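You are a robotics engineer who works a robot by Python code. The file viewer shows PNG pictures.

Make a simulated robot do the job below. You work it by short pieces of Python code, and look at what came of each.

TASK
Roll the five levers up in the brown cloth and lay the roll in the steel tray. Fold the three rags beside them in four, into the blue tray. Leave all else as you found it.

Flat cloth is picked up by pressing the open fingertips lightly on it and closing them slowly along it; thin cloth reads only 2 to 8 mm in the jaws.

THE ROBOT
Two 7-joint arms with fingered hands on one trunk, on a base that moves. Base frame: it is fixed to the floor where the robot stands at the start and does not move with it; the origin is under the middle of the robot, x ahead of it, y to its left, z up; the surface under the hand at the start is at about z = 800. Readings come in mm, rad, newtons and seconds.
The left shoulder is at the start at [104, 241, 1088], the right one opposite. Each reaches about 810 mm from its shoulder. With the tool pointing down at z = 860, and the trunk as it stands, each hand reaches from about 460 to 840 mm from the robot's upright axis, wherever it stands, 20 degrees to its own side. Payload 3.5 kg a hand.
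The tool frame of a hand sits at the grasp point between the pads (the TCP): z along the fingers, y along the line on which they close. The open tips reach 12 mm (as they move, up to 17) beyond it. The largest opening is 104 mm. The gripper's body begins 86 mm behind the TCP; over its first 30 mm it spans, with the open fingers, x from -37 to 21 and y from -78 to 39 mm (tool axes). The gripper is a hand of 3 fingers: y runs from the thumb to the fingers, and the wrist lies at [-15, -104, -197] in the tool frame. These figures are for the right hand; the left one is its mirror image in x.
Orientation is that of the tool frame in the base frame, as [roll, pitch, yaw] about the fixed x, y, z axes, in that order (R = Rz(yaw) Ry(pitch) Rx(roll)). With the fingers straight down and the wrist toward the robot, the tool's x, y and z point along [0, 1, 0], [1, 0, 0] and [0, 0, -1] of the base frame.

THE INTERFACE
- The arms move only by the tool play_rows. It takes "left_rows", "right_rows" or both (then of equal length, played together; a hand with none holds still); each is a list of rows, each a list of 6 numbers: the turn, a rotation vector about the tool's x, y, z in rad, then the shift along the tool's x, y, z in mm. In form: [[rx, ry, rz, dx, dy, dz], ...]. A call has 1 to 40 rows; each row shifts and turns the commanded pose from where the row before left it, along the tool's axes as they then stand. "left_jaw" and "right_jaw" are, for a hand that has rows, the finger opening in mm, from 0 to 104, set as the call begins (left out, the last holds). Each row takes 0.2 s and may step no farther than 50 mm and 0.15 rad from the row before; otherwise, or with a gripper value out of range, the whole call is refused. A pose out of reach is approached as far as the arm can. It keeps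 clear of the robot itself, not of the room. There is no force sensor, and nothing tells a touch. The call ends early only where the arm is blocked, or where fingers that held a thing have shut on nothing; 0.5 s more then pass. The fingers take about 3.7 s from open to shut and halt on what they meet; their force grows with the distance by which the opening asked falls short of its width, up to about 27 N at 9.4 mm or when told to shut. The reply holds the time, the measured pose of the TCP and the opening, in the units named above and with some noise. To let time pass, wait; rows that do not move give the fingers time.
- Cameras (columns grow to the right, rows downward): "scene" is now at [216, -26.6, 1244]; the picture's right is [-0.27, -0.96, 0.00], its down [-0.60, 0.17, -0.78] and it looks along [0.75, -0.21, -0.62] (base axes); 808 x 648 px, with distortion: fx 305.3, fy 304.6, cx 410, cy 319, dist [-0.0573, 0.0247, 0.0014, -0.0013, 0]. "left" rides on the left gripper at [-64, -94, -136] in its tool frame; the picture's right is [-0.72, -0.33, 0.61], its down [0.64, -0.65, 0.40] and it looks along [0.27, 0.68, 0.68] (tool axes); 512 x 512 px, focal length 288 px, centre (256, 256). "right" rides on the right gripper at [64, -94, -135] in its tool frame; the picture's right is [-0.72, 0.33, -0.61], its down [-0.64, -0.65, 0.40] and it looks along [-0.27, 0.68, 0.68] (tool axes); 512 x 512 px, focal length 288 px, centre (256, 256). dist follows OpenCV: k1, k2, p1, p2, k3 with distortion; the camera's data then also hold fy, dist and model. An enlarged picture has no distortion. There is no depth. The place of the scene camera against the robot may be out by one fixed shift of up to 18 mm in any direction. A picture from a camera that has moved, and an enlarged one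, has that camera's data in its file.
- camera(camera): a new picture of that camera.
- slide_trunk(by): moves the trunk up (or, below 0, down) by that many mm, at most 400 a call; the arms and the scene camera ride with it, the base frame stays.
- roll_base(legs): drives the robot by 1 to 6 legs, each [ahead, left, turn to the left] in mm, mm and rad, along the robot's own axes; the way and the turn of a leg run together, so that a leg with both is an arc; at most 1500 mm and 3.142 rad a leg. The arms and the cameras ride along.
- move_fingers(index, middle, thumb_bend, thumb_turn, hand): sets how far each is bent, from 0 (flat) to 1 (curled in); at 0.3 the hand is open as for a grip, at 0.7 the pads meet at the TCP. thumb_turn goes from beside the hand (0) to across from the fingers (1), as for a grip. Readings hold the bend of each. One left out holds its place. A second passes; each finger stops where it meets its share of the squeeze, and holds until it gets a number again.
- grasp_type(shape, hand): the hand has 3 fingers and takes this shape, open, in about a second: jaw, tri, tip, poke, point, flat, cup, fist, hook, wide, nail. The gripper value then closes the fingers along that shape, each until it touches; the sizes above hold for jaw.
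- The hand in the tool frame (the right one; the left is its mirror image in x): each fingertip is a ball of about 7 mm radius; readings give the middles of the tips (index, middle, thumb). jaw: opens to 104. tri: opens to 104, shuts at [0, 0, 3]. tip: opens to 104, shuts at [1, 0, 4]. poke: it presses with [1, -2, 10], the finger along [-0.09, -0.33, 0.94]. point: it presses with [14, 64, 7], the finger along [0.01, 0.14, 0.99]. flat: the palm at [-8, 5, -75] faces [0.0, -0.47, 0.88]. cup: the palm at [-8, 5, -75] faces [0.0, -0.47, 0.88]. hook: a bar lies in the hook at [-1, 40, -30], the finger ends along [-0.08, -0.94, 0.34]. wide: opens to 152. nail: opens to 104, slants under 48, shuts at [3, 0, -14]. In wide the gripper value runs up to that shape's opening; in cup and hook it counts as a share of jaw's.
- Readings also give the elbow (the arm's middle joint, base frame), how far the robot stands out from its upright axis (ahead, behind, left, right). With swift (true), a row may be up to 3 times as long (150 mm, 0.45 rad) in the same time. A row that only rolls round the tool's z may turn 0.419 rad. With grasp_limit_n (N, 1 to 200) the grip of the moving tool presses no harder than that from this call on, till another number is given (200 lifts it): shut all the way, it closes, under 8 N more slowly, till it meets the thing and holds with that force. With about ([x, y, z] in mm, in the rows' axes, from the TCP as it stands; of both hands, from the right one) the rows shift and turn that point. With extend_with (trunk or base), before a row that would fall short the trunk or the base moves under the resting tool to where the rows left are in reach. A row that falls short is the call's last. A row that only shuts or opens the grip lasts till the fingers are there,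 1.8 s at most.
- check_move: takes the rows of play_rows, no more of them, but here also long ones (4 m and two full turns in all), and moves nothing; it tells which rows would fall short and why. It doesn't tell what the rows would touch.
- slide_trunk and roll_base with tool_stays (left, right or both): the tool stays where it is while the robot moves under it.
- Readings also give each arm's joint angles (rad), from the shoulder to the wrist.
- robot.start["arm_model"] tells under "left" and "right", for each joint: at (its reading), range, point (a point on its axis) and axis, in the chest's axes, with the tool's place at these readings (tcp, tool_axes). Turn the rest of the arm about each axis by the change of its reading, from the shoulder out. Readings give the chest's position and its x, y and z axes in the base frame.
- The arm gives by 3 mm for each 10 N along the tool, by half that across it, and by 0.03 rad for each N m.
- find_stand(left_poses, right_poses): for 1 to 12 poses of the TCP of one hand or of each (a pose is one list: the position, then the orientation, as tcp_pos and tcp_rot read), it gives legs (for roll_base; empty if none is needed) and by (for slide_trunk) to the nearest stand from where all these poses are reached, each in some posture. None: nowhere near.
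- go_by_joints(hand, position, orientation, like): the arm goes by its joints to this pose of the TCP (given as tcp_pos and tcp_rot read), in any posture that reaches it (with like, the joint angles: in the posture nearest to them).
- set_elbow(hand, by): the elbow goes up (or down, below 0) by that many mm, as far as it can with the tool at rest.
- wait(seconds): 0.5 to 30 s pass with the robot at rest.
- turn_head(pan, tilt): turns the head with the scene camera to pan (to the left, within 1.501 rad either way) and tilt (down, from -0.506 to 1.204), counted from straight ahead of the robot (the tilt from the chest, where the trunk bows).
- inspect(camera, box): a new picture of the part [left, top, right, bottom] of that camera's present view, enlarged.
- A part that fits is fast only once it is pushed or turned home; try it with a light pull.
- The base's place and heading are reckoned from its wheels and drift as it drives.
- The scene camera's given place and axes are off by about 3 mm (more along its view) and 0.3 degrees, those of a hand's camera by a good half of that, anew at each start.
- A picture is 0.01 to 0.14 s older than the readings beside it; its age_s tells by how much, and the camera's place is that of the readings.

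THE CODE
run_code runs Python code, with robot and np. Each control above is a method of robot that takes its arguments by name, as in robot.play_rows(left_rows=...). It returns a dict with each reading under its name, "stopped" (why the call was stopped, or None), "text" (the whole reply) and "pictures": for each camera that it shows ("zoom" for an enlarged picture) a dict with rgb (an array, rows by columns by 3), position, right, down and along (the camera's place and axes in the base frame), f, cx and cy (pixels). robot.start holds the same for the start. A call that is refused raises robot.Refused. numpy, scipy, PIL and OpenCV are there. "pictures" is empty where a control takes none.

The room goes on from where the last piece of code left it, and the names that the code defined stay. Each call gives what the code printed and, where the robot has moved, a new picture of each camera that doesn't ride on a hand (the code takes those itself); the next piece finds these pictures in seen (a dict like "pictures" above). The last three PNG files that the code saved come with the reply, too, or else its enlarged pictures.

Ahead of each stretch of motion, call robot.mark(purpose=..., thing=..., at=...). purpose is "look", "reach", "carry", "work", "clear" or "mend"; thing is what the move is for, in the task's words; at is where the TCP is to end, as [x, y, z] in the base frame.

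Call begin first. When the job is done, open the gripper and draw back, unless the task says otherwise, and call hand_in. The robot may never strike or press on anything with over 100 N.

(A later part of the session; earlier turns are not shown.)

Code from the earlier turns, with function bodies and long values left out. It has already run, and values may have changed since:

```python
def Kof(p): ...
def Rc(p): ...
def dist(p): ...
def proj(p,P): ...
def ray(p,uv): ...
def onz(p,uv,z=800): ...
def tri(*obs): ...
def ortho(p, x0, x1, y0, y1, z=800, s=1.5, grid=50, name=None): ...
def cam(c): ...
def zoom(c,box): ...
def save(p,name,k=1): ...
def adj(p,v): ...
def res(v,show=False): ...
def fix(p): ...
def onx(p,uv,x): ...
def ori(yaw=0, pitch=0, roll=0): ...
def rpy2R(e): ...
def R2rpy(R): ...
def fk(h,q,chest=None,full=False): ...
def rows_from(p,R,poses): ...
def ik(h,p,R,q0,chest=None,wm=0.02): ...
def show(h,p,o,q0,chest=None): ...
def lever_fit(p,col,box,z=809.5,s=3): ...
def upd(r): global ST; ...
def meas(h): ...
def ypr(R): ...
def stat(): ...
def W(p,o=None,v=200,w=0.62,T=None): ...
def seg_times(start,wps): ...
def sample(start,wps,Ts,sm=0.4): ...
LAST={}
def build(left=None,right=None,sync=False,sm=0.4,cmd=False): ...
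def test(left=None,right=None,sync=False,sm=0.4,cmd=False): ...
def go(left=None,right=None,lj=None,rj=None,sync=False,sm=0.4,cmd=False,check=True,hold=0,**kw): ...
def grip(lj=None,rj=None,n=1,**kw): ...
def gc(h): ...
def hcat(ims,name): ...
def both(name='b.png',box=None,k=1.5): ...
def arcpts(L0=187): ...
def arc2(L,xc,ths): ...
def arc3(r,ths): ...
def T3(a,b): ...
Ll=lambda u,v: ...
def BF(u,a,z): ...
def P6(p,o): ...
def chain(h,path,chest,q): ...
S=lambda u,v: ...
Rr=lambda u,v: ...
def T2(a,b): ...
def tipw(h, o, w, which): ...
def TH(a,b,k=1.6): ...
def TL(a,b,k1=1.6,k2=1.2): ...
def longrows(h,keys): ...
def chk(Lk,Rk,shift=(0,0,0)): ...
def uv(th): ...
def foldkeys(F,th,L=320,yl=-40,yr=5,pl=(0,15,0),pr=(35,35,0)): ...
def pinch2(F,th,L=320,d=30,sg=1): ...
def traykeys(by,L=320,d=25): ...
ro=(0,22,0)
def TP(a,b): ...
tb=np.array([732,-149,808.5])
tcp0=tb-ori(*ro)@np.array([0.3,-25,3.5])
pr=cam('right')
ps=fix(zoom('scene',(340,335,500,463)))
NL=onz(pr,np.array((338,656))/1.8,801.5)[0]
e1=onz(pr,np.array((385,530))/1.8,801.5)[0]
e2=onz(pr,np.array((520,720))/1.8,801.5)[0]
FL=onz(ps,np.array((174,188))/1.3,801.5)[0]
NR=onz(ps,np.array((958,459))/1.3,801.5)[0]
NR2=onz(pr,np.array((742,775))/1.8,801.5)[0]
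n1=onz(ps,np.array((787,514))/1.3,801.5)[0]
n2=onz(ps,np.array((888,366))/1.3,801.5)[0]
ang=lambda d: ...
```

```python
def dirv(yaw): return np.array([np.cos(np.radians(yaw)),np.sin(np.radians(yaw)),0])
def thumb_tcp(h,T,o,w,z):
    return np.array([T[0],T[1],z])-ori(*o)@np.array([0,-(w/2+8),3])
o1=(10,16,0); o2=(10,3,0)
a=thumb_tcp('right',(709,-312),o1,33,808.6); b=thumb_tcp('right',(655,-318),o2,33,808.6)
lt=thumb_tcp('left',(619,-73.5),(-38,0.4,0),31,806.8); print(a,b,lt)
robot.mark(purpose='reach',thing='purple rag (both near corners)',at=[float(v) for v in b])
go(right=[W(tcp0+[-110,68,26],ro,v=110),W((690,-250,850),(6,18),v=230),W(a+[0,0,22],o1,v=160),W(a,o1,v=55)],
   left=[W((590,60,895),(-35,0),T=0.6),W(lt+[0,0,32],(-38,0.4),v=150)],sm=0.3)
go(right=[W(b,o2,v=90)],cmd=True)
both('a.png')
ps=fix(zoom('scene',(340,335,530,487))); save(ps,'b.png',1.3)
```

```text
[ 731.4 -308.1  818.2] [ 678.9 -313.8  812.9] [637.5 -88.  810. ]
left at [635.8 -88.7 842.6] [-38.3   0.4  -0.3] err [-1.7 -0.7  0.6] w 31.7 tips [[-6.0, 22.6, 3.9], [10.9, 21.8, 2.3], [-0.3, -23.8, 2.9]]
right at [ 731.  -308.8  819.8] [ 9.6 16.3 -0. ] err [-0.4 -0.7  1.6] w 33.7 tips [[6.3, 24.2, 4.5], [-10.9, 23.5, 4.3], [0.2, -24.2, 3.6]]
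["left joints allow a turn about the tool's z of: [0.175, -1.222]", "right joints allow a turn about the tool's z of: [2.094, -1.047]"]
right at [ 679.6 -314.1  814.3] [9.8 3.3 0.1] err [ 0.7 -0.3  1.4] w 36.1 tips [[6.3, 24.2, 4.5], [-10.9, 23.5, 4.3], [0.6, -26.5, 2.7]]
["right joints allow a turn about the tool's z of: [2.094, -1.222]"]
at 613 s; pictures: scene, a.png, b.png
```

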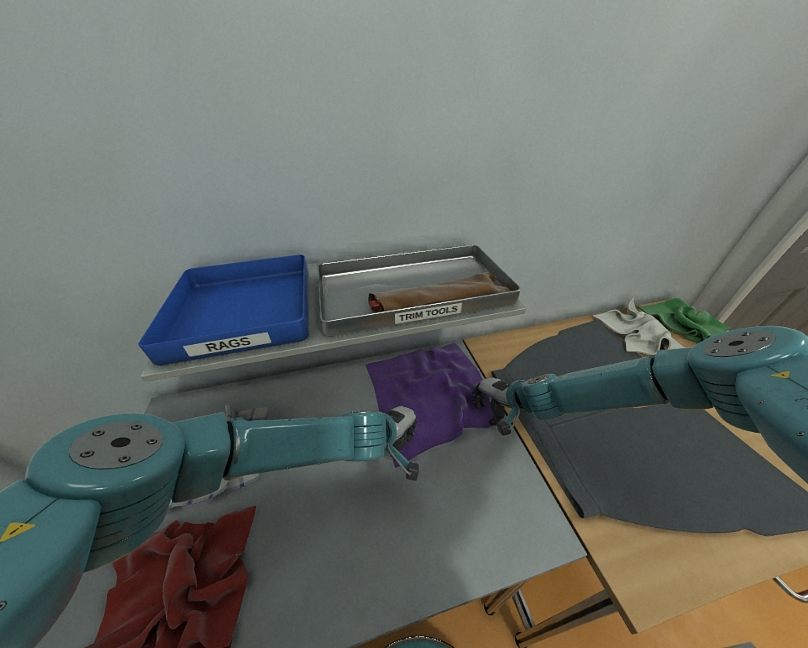

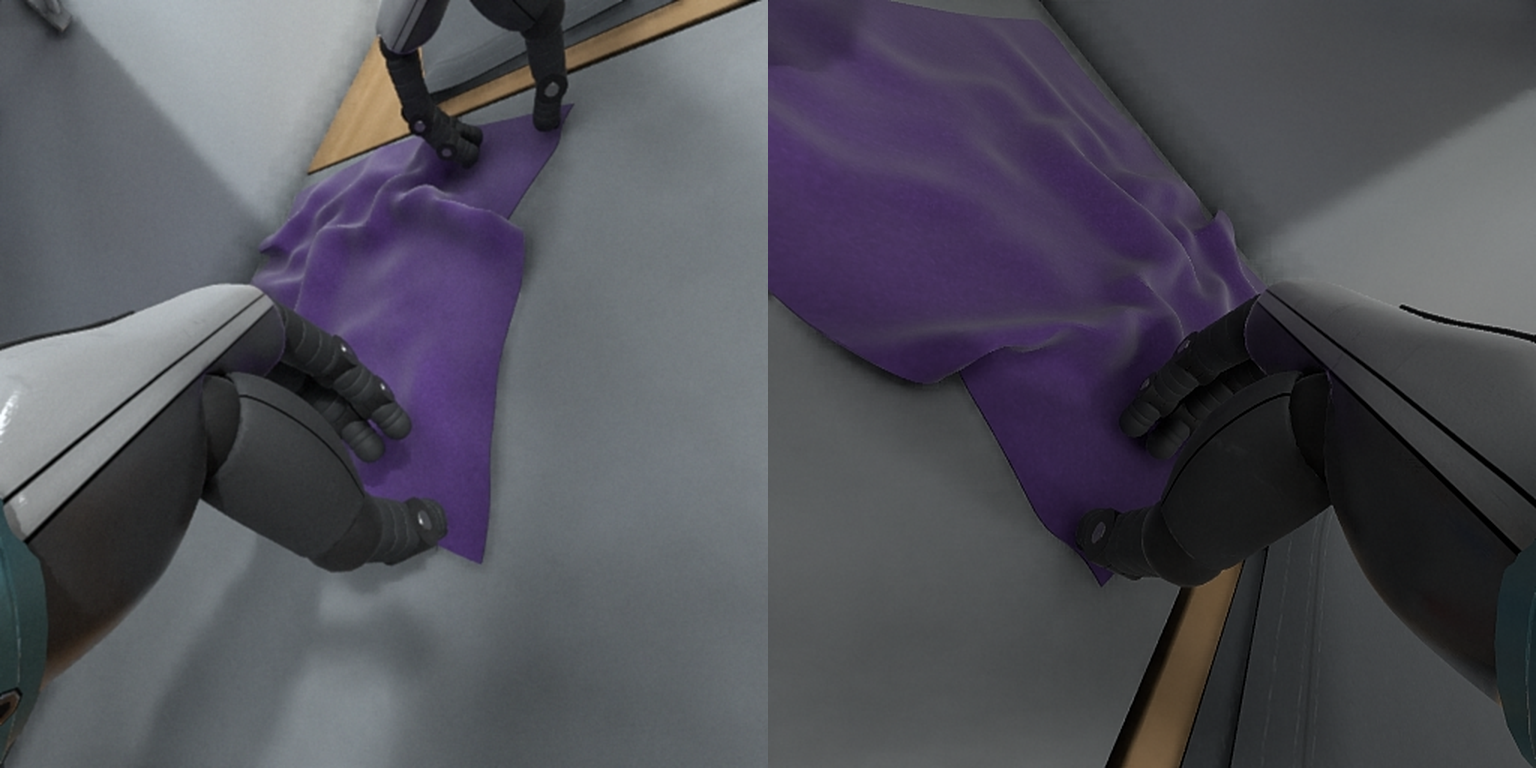

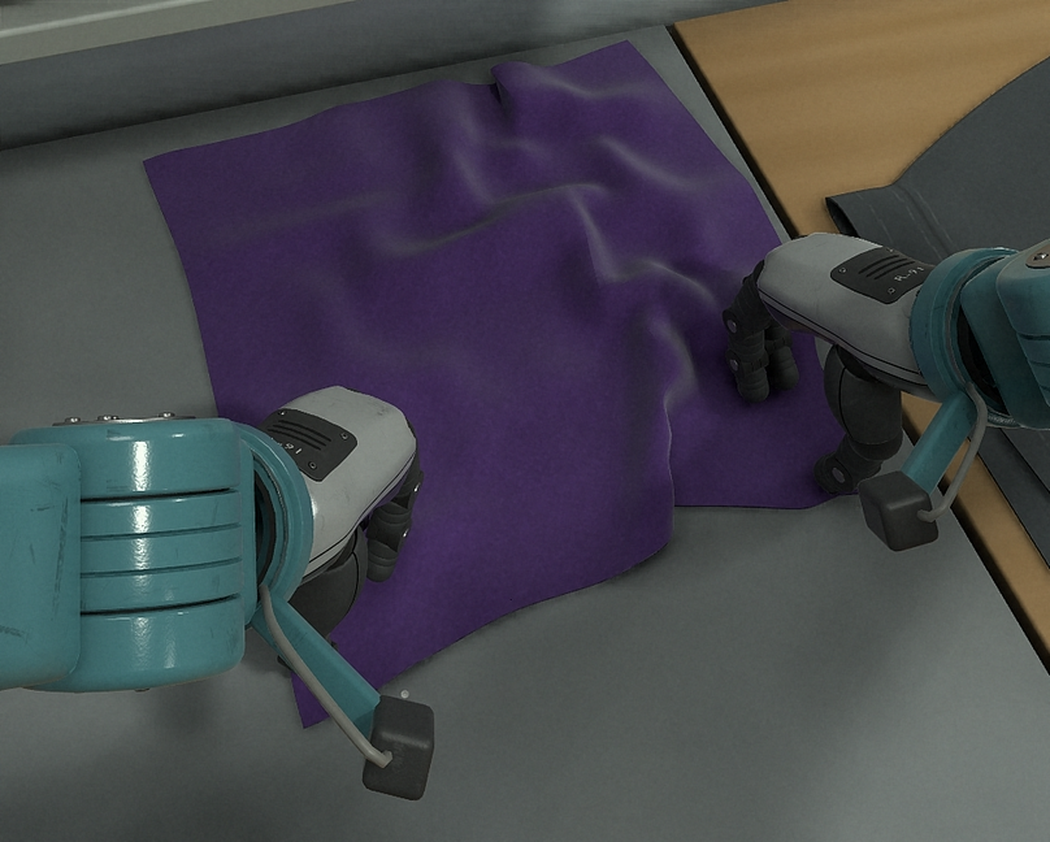

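```python
pl=cam('left'); NL2=onz(pl,np.array((483,563))/1.5,801.5)[0]; print(NL2)
NLm=(NL+NL2)/2
T=NLm+13*dirv(-38)
lo=(-38,0.4,0); ro=(10,0.4,0)
lt=thumb_tcp('left',T,lo,31,806.8); rt=thumb_tcp('right',(655,-318),ro,33,806.8)
robot.mark(purpose='reach',thing='purple rag (both near corners)',at=[float(v) for v in lt])
go(left=[W(lt,lo,v=55)],right=[W(b,o2,T=0.2),W(rt,ro,T=0.4)],cmd=True)
go(left=[W(lt+17*dirv(-38),lo,T=1.3)],right=[W(rt+18*dirv(10),ro,T=1.3)],lj=0,rj=0,cmd=True,hold=2,grasp_limit_n=18)
both('a.png',(130,200,370,440))
```

```text
[610.7 -66.2 801.5]
left at [636.8 -89.9 812.5] [-38.3   0.4  -0.3] err [-1.6 -1.6  2.5] w 31.7 tips [[-6.0, 22.6, 3.9], [10.9, 21.8, 2.3], [-0.1, -23.8, 2.8]]
right at [ 679.5 -313.2  813.1] [9.8 0.8 0.1] err [0.4 0.5 3.1] w 35.0 tips [[6.3, 24.2, 4.5], [-10.9, 23.5, 4.3], [-1.5, -26.3, 3.1]]
["left joints allow a turn about the tool's z of: [0.175, -0.873]", "right joints allow a turn about the tool's z of: [2.094, -1.047]"]
left at [649.8 -99.7 812.3] [-38.3   0.5  -0.2] err [-2.  -1.   2.3] w 0.0 tips [[-6.6, 1.3, 4.3], [11.7, -1.8, 3.0], [1.8, -2.9, 2.6]]
right at [ 697.2 -310.6  813.1] [9.8 0.8 0.1] err [0.4 0.  3.1] w 0.0 tips [[5.0, -0.8, 2.4], [-9.6, 0.3, 2.8], [-0.2, -14.6, 3.0]]
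["left joints allow a turn about the tool's z of: [0.175, -0.698]", "right joints allow a turn about the tool's z of: [1.92, -0.873]"]
at 618 s; pictures: scene, a.png
```

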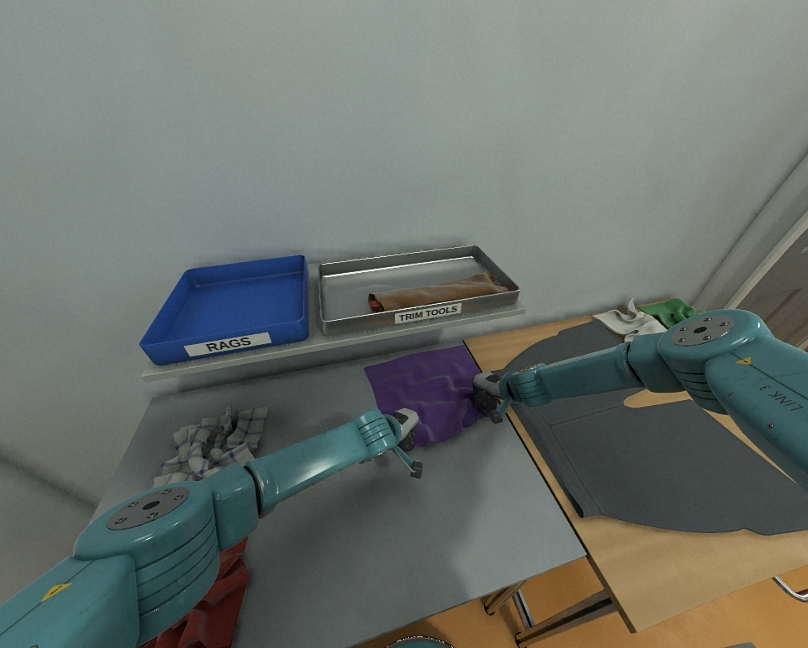

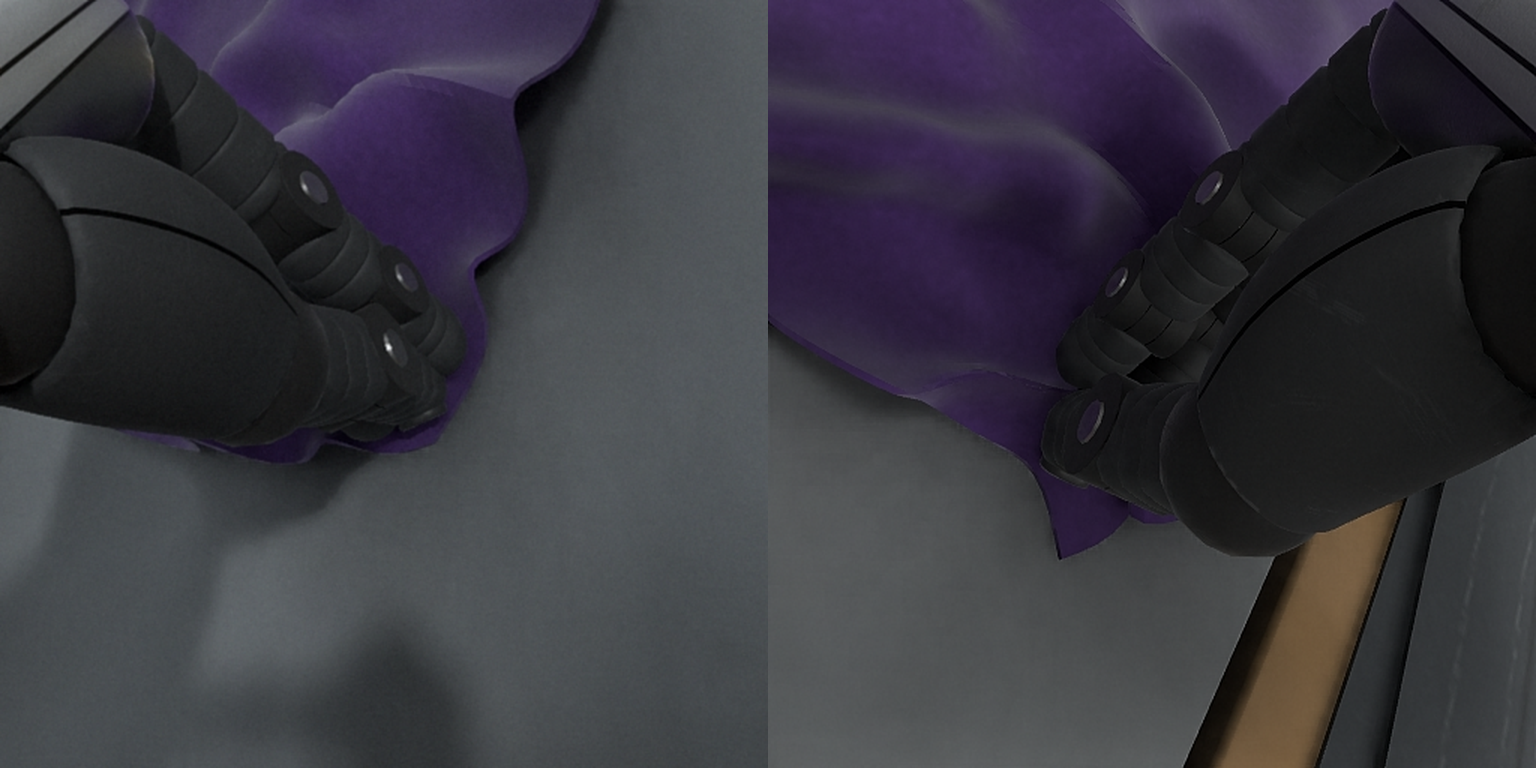

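```python
pl=zoom('left',(215,280,305,370)); pr=zoom('right',(195,280,305,390))
save(pl,'a.png',1.5); save(pr,'b.png',1.5)
ps=fix(zoom('scene',(380,350,520,462))); save(ps,'c.png',1.4)
stat()
```

```text
left [649.8 -99.7 812.3] [-38.3   0.5  -0.2] w 0.0 tips [[-6.6, 1.3, 4.3], [11.7, -1.8, 3.0], [1.8, -2.9, 2.6]] q [0.988, -0.073, -1.649, 0.89, 0.607, -0.607, 0.726] elb [440.0, 190.0, 1130.0]
right [ 697.2 -310.6  813.1] [9.8 0.8 0.1] w 0.0 tips [[5.0, -0.8, 2.4], [-9.6, 0.3, 2.8], [-0.2, -14.6, 3.0]] q [1.323, 0.71, -2.218, 1.234, 0.349, -0.26, 1.59] elb [429.0, -420.0, 1221.0]
t 618.2 base [159.2, -1.9, 0.002] chest [181.1, 0.1, 1312.0] [0.9984, -0.0001, -0.0574] trunk [-406.0, 349.0]
at 618 s; pictures: a.png, b.png, c.png
```

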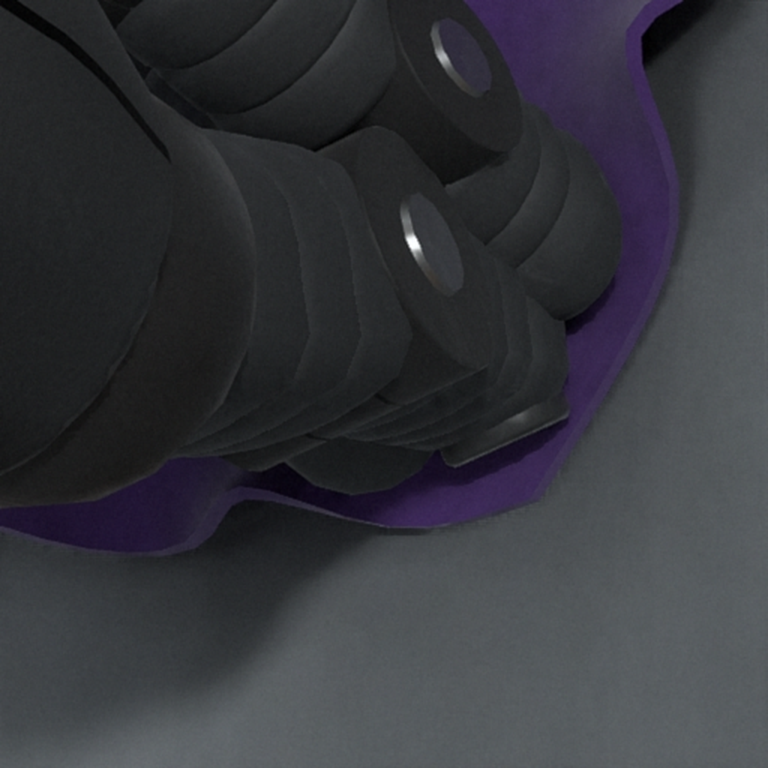

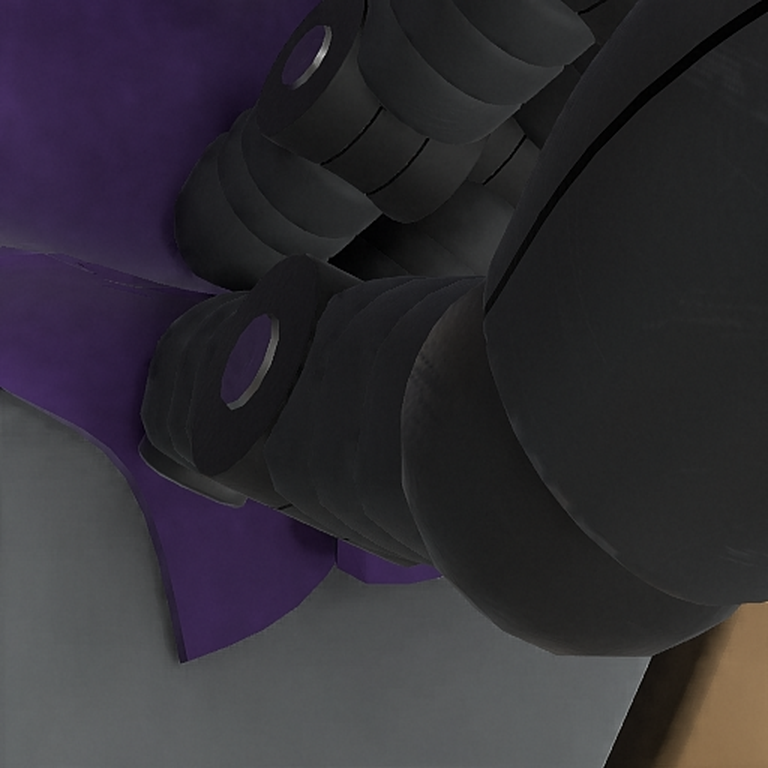

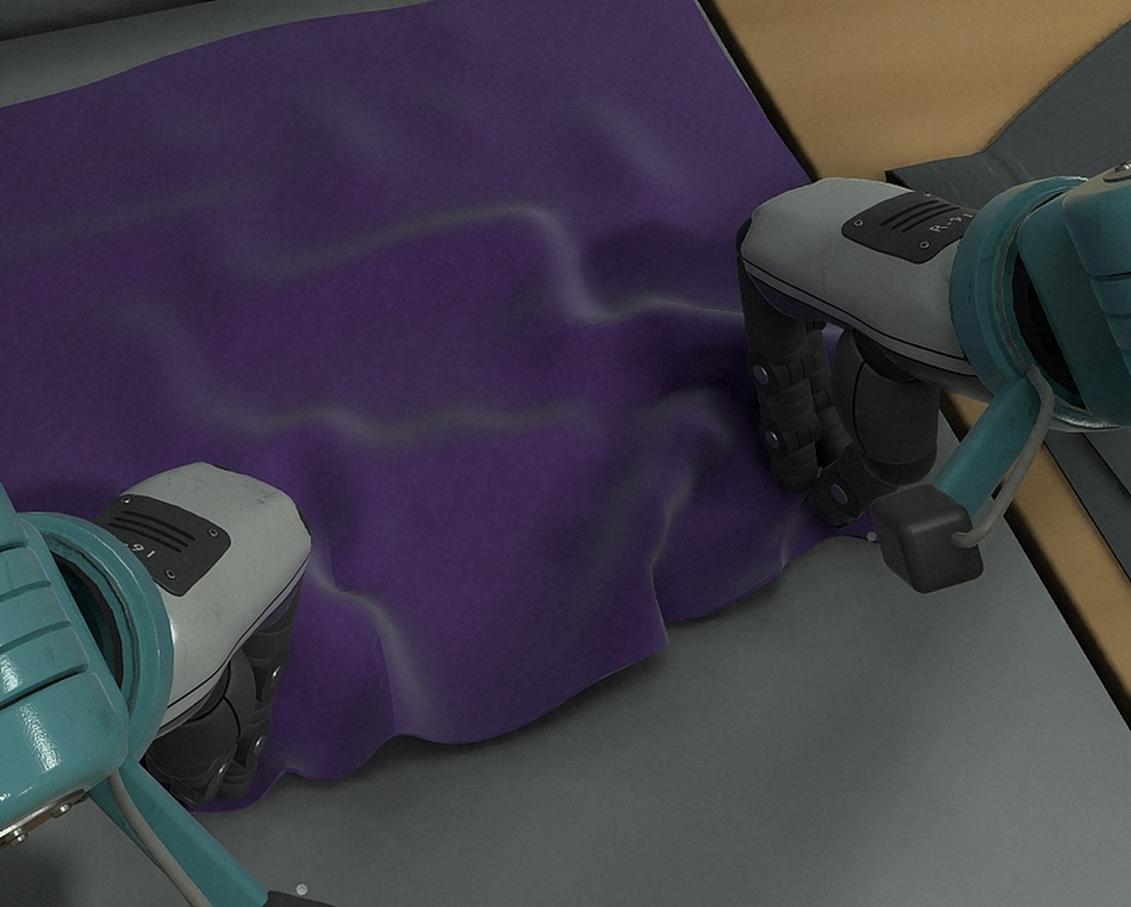

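```python
robot.mark(purpose='mend',thing='purple rag (near-left corner, missed pinch)',at=[float(v) for v in lt])
go(left=[W(lt+[0,0,1],(-38,1.0,0),T=1.3)],lj=33,cmd=True,hold=1)
lo=(-38,-1.0,0)
go(left=[W(lt+[0,0,-0.8],lo,T=0.4)],cmd=True)
pl=zoom('left',(190,230,350,390)); save(pl,'a.png',1.5)
```

```text
left at [637.1 -89.3 812.5] [-38.4   1.1  -0.2] err [-1.3 -1.   1.5] w 34.8 tips [[-5.4, 23.3, 4.0], [11.6, 23.2, 3.8], [0.1, -25.3, 3.6]]
["left joints allow a turn about the tool's z of: [0.349, -0.873]"]
left at [637.4 -89.6 812.8] [-38.5  -0.6  -0.4] err [-1.  -1.3  3.6] w 34.5 tips [[-5.4, 23.3, 4.0], [11.2, 23.0, 2.5], [0.1, -25.3, 3.6]]
["left joints allow a turn about the tool's z of: [0.175, -0.873]"]
at 623 s; pictures: scene, a.png
```

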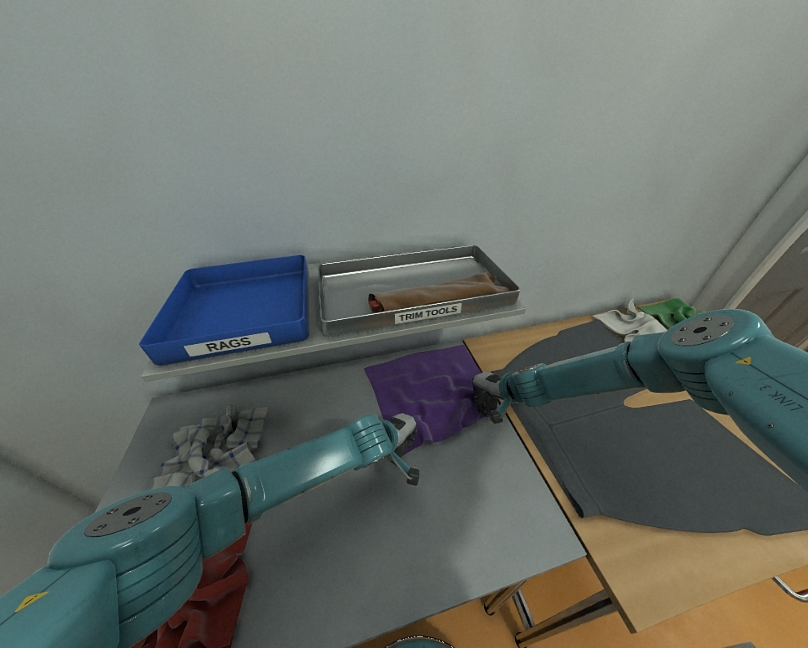

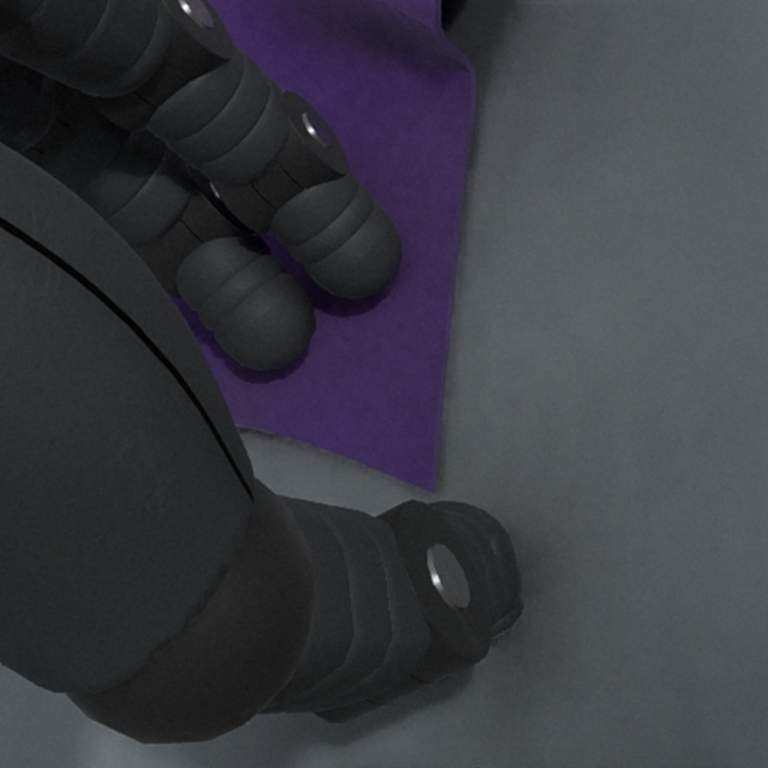

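```python
c=onz(pl,np.array((436,491))/1.5,802)[0]; e1=onz(pl,np.array((462,230))/1.5,802)[0]; e2=onz(pl,np.array((240,428))/1.5,802)[0]
print(c,ang(e1-c),ang(e2-c))
T=c+15*dirv(-40)+np.array([1,1.2,0])
lo=(-39,-0.7,0)
lt=thumb_tcp('left',T,lo,34,806.5); print(lt)
p0=np.array(LAST['left'][0]) if False else None
go(left=[W((639,-89,821),lo,v=50),W(lt+[0,0,12],lo,v=70),W(lt,lo,v=40)],sm=0.2)
pl=zoom('left',(190,230,350,390)); save(pl,'a.png',1.2)
go(left=[W(lt+17*dirv(-39),lo,T=1.4)],lj=0,cmd=True,hold=2,grasp_limit_n=18)
pl=zoom('left',(190,230,350,390)); save(pl,'b.png',1.5)
```

```text
[630.6 -81.8 802. ] -73.0101179905437 2.77568109297279
[ 662.5 -106.   809.2]
left at [ 663.9 -107.1  812.2] [-38.6  -0.5   0.2] err [ 1.4 -1.1  3. ] w 34.1 tips [[-5.9, 20.5, 2.2], [11.2, 21.7, 2.4], [0.1, -25.3, 3.6]]
["left joints allow a turn about the tool's z of: [0.0, -0.524]"]
left at [ 676.8 -118.9  811.6] [-38.7  -0.7   0.2] err [ 1.1 -2.2  2.4] w 0.0 tips [[-3.0, 1.3, 2.8], [10.2, -3.6, 2.0], [0.7, -5.7, 1.2]]
["left joints allow a turn about the tool's z of: [0.0, 0.0]"]
at 630 s; pictures: scene, a.png, b.png
```

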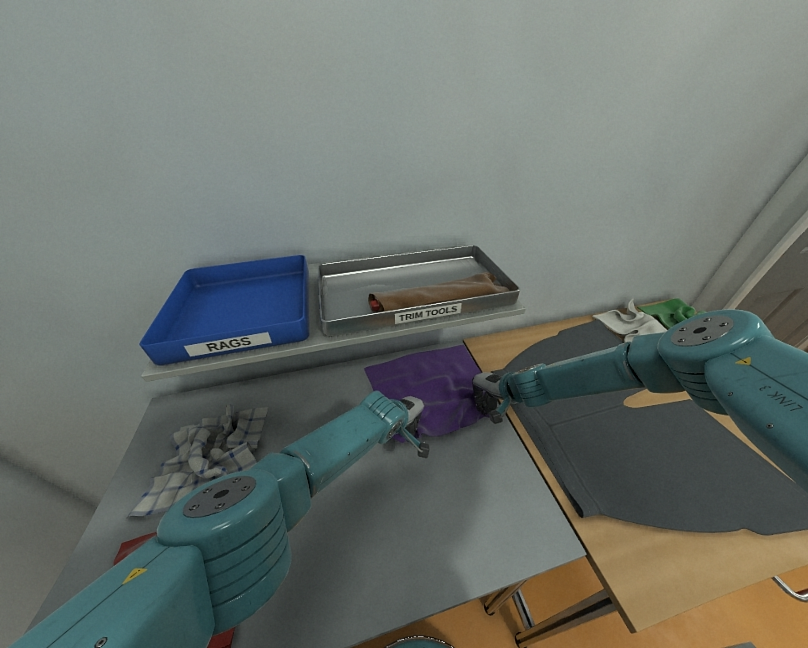

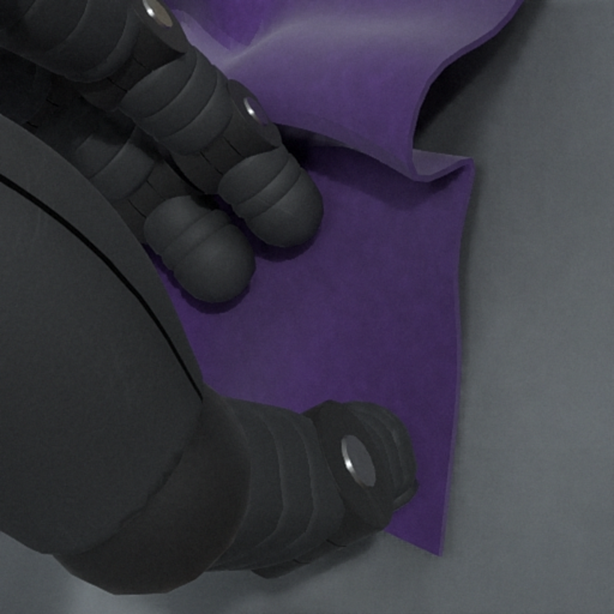

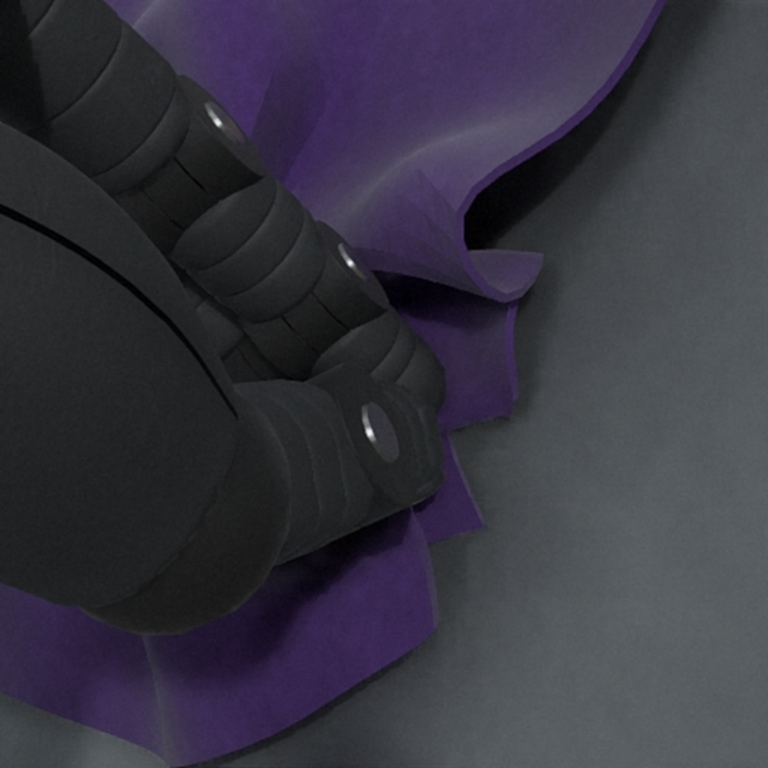

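```python
pr=cam('right'); print(proj(pr,np.array([672,-115,808])))
pl=cam('left'); save(pl,'a.png',1.8)
ps=fix(zoom('scene',(375,385,455,449))); save(ps,'b.png',1.4)
pl2=zoom('left',(230,290,320,380)); save(pl2,'c.png',1.6)
```

```text
[[-78.1  42.1]]
at 630 s; pictures: a.png, b.png, c.png
```

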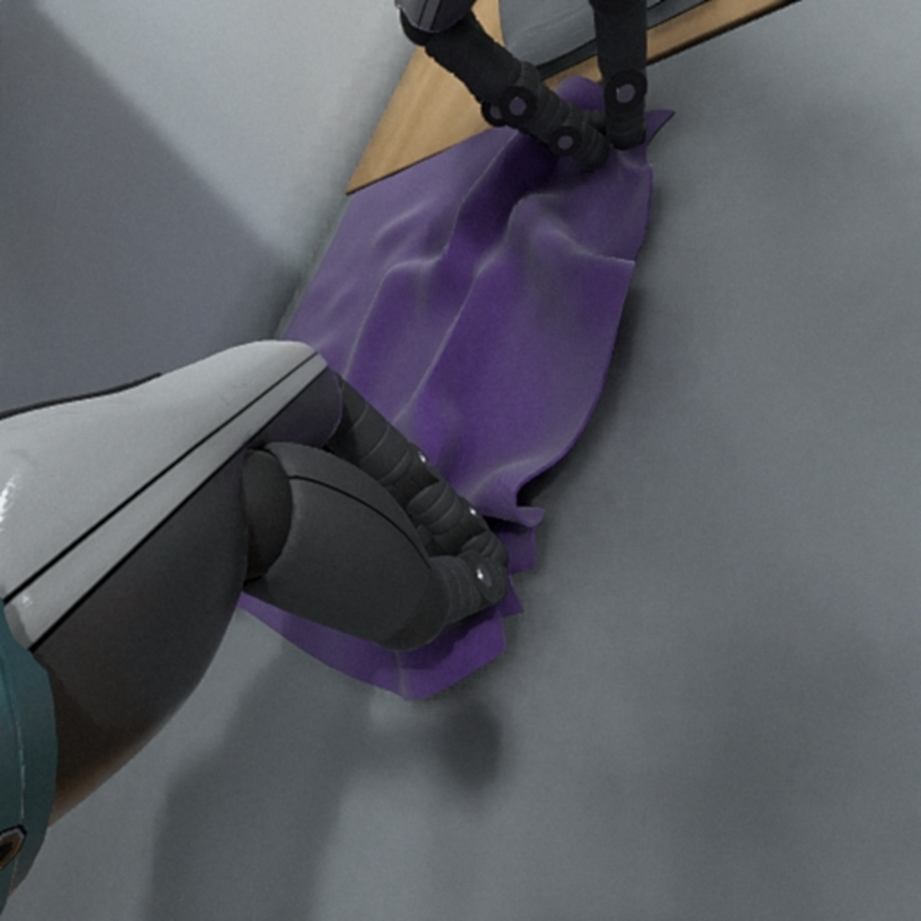

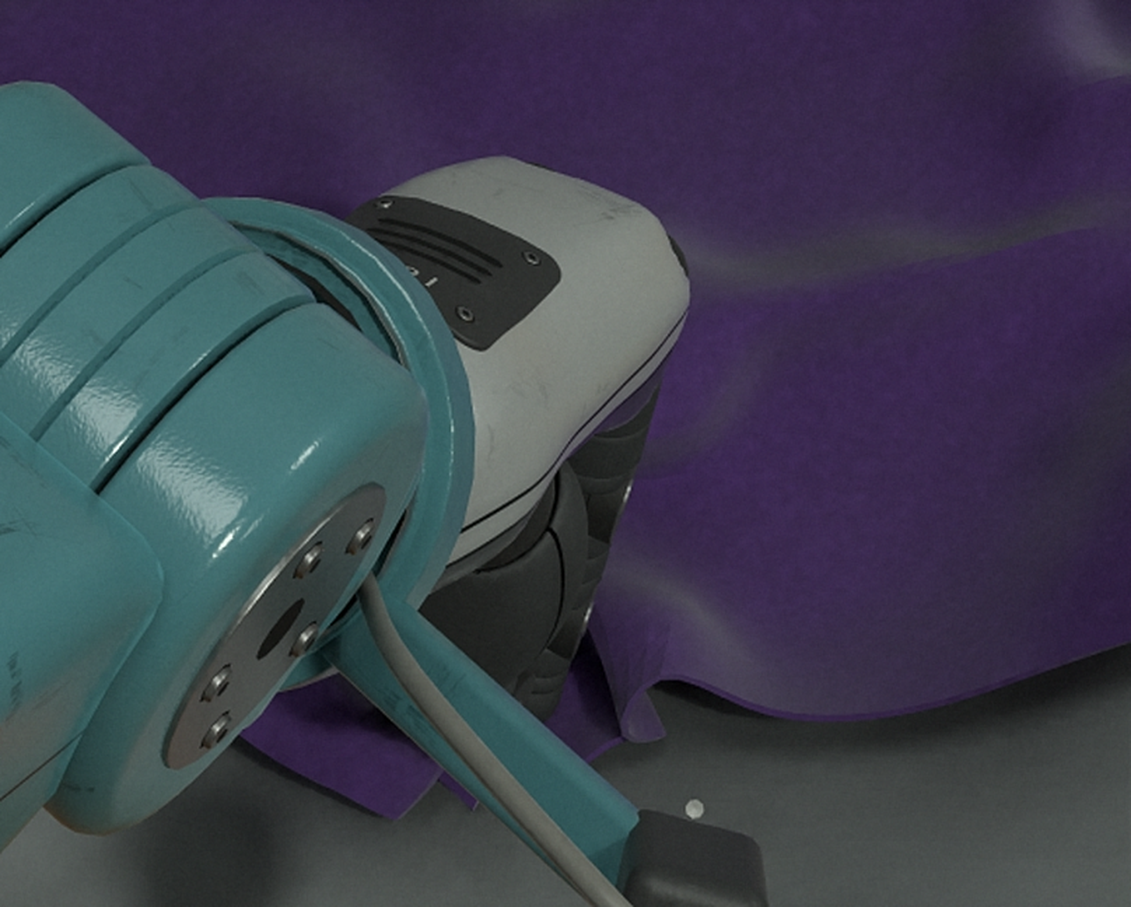

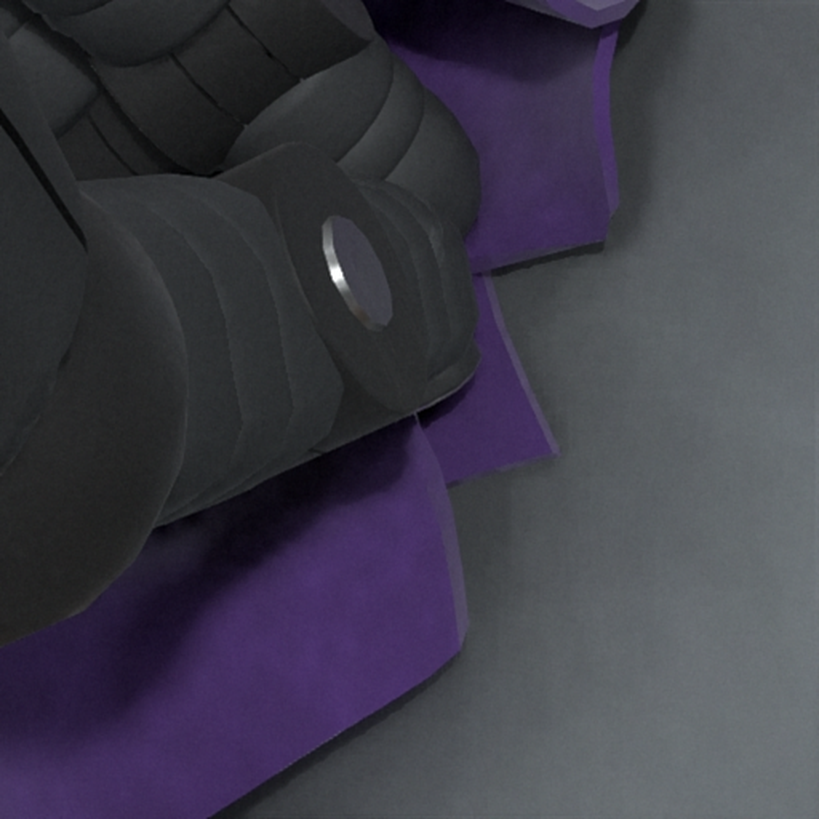

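```python
robot.mark(purpose='carry',thing='purple rag (lifted by two corners)',at=[640,-90,860])
go(left=[W((670,-113,830),(-39,0),v=60),W((640,-85,860),(-35,0),v=110)],right=[W((692,-311,830),(10,0),v=60),W((665,-305,860),(12,3),v=110)],sync=True)
both('a.png')
ps=fix(zoom('scene',(350,340,530,484))); save(ps,'b.png',1.4)
```

```text
left at [639.6 -82.2 854.1] [-35.1  -0.5   0.1] err [-0.4  2.8 -5.9] w 0.0 tips [[-7.7, 2.7, 4.0], [10.7, 0.9, 2.4], [1.1, -3.6, 1.4]]
right at [ 664.1 -305.3  855.6] [11.8  2.6  0.1] err [-0.9 -0.3 -4.4] w 0.0 tips [[5.5, 0.7, 3.1], [-9.6, -0.6, 3.1], [0.3, -13.5, 3.3]]
["left joints allow a turn about the tool's z of: [0.524, -1.047]", "right joints allow a turn about the tool's z of: [2.618, -1.571]"]
at 632 s; pictures: scene, a.png, b.png
```

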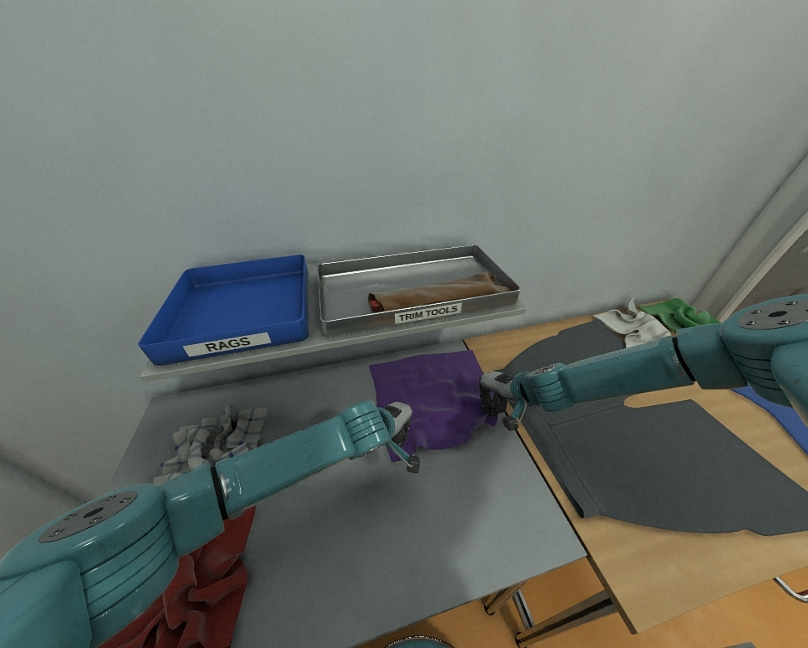

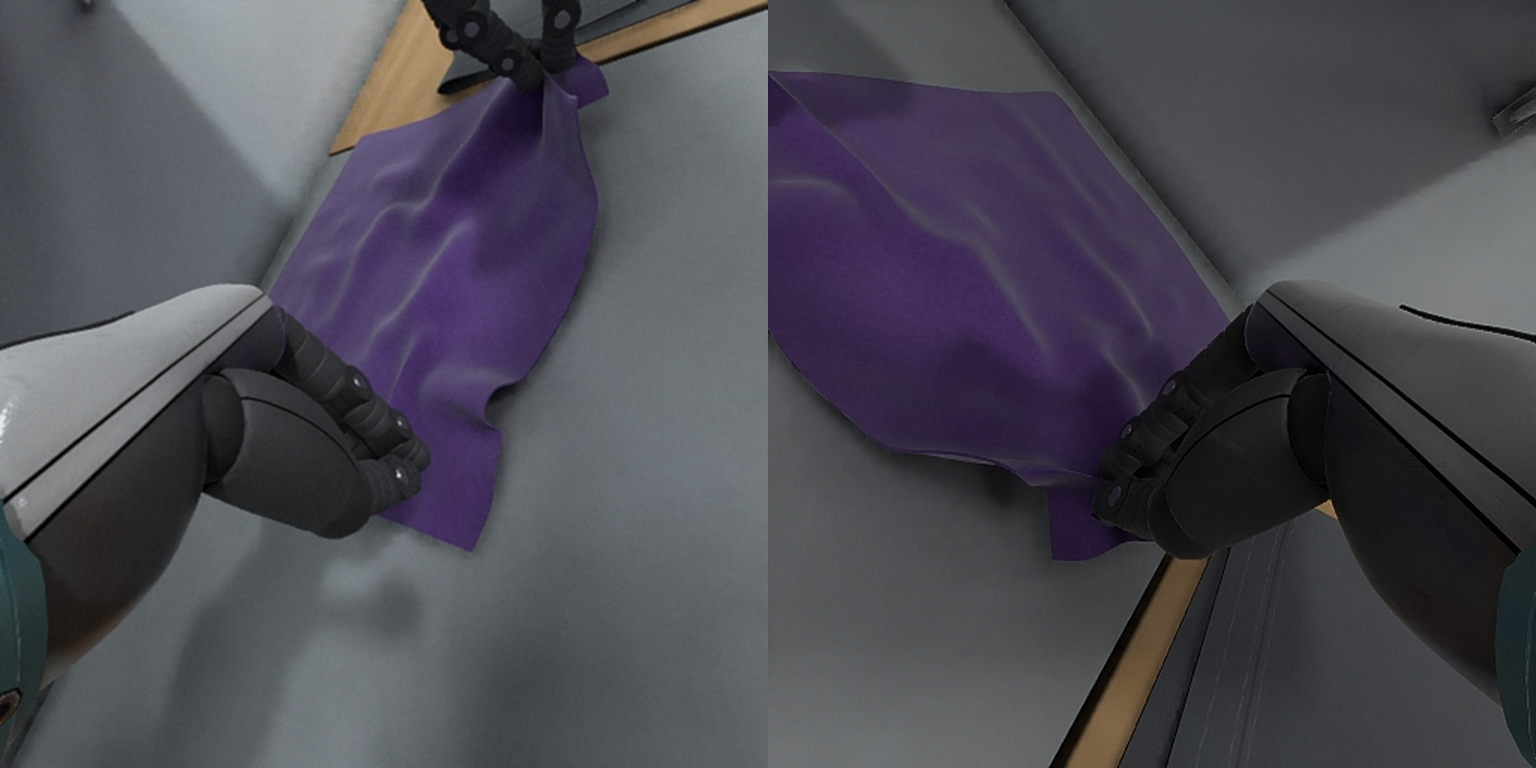

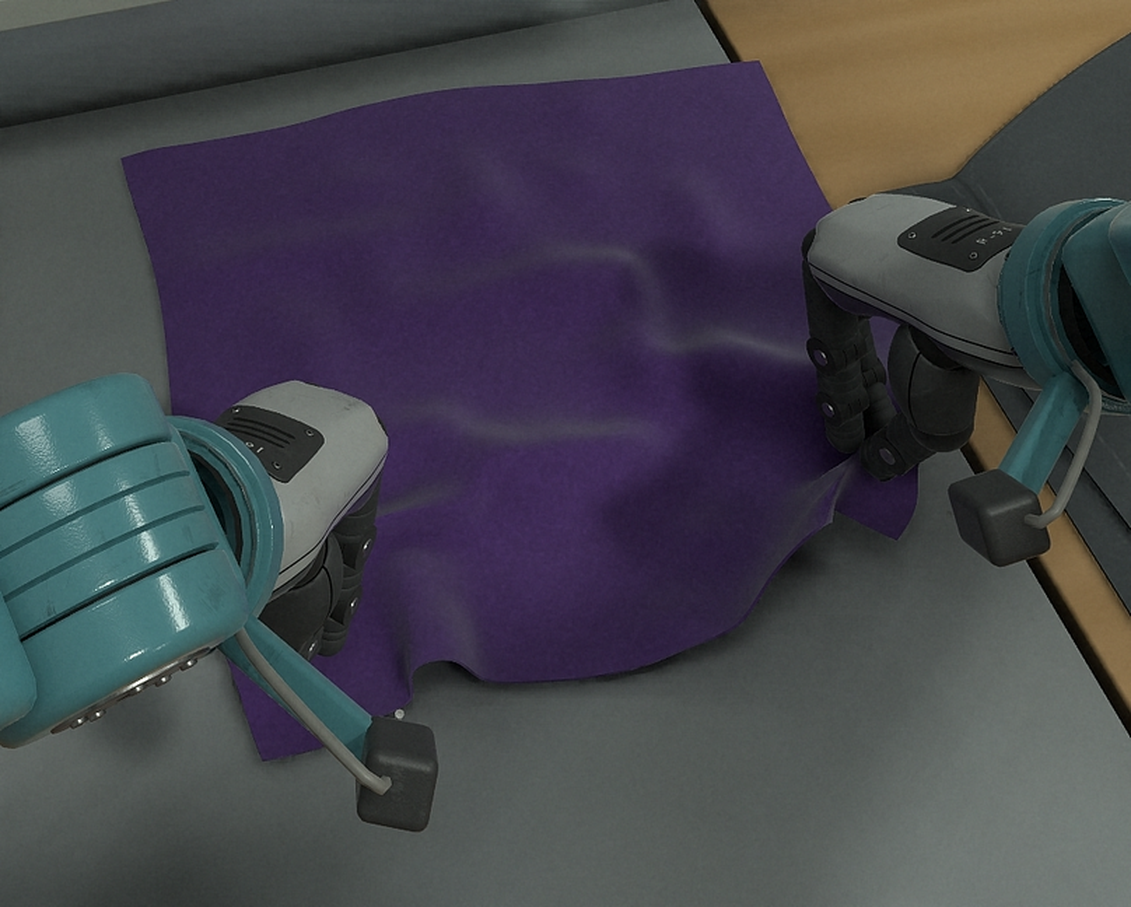

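```python
pl=cam('left')
c=onz(pl,np.array((472,551))/1.5,802)[0]; e1=onz(pl,np.array((497,460))/1.5,802)[0]; e2=onz(pl,np.array((385,518))/1.5,802)[0]
c2=onz(ps,np.array((262,761))/1.4,802)[0]
print(c,c2,ang(e1-c),ang(e2-c))
yw=-36
T=c+14*dirv(yw)+np.array([0,1,0])
lo=(yw,-0.3,0)
lt=thumb_tcp('left',T,lo,46,806.5); print(lt)
robot.mark(purpose='mend',thing='purple rag (near-left corner, missed pinch)',at=[float(v) for v in lt])
go(left=[W(lt+[0,0,22],lo,T=1.2),W(lt,lo,v=40)],lj=46,sm=0.25,hold=1)
pl=zoom('left',(180,220,360,400)); save(pl,'a.png',1.4)
```

```text
[625.3 -61.8 802. ] [622.5 -61.4 802. ] -84.1642133340264 6.577039865480876
[661.7 -87.2 809.3]
left at [661.8 -88.1 812.7] [-36.   -0.1  -0.2] err [ 0.1 -0.9  3.4] w 44.7 tips [[-6.1, 28.9, 3.6], [11.0, 29.3, 3.8], [0.7, -32.1, 2.8]]
["left joints allow a turn about the tool's z of: [0.175, -0.698]"]
at 634 s; pictures: scene, a.png
```

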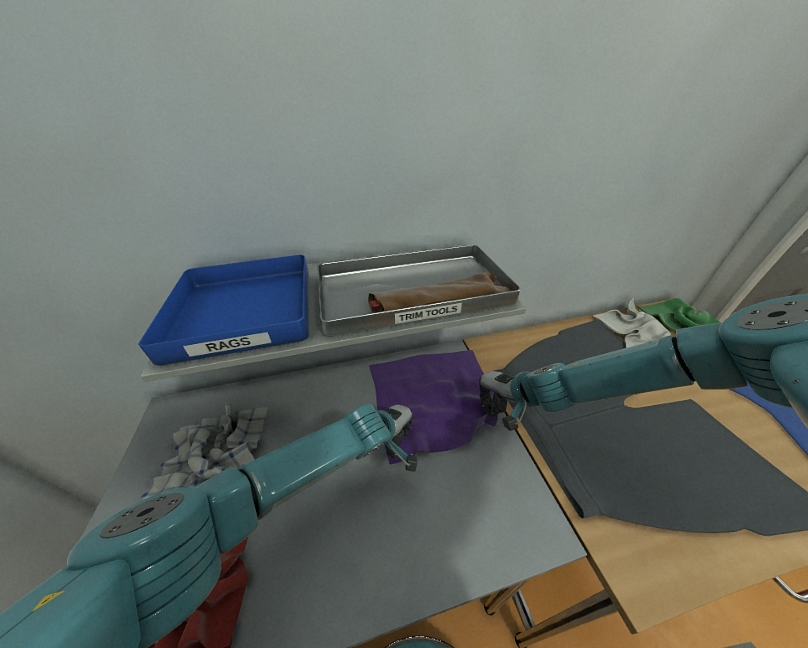

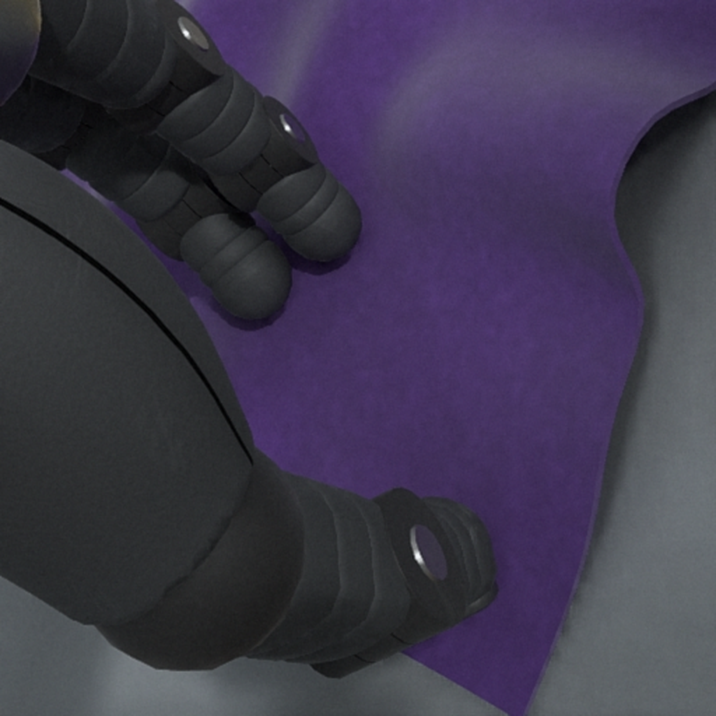

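```python
go(left=[W(lt+13*dirv(yw),lo,T=1.0)],lj=17,cmd=True)
pl=zoom('left',(180,220,360,400)); save(pl,'a.png',1.6)
```

```text
left at [671.8 -95.8 812.1] [-36.   -0.3  -0.2] err [-0.5 -0.9  2.8] w 11.9 tips [[-5.6, 8.9, 3.2], [11.4, 13.0, 2.5], [0.1, -14.2, 3.1]]
["left joints allow a turn about the tool's z of: [0.175, -0.524]"]
at 637 s; pictures: scene, a.png
```

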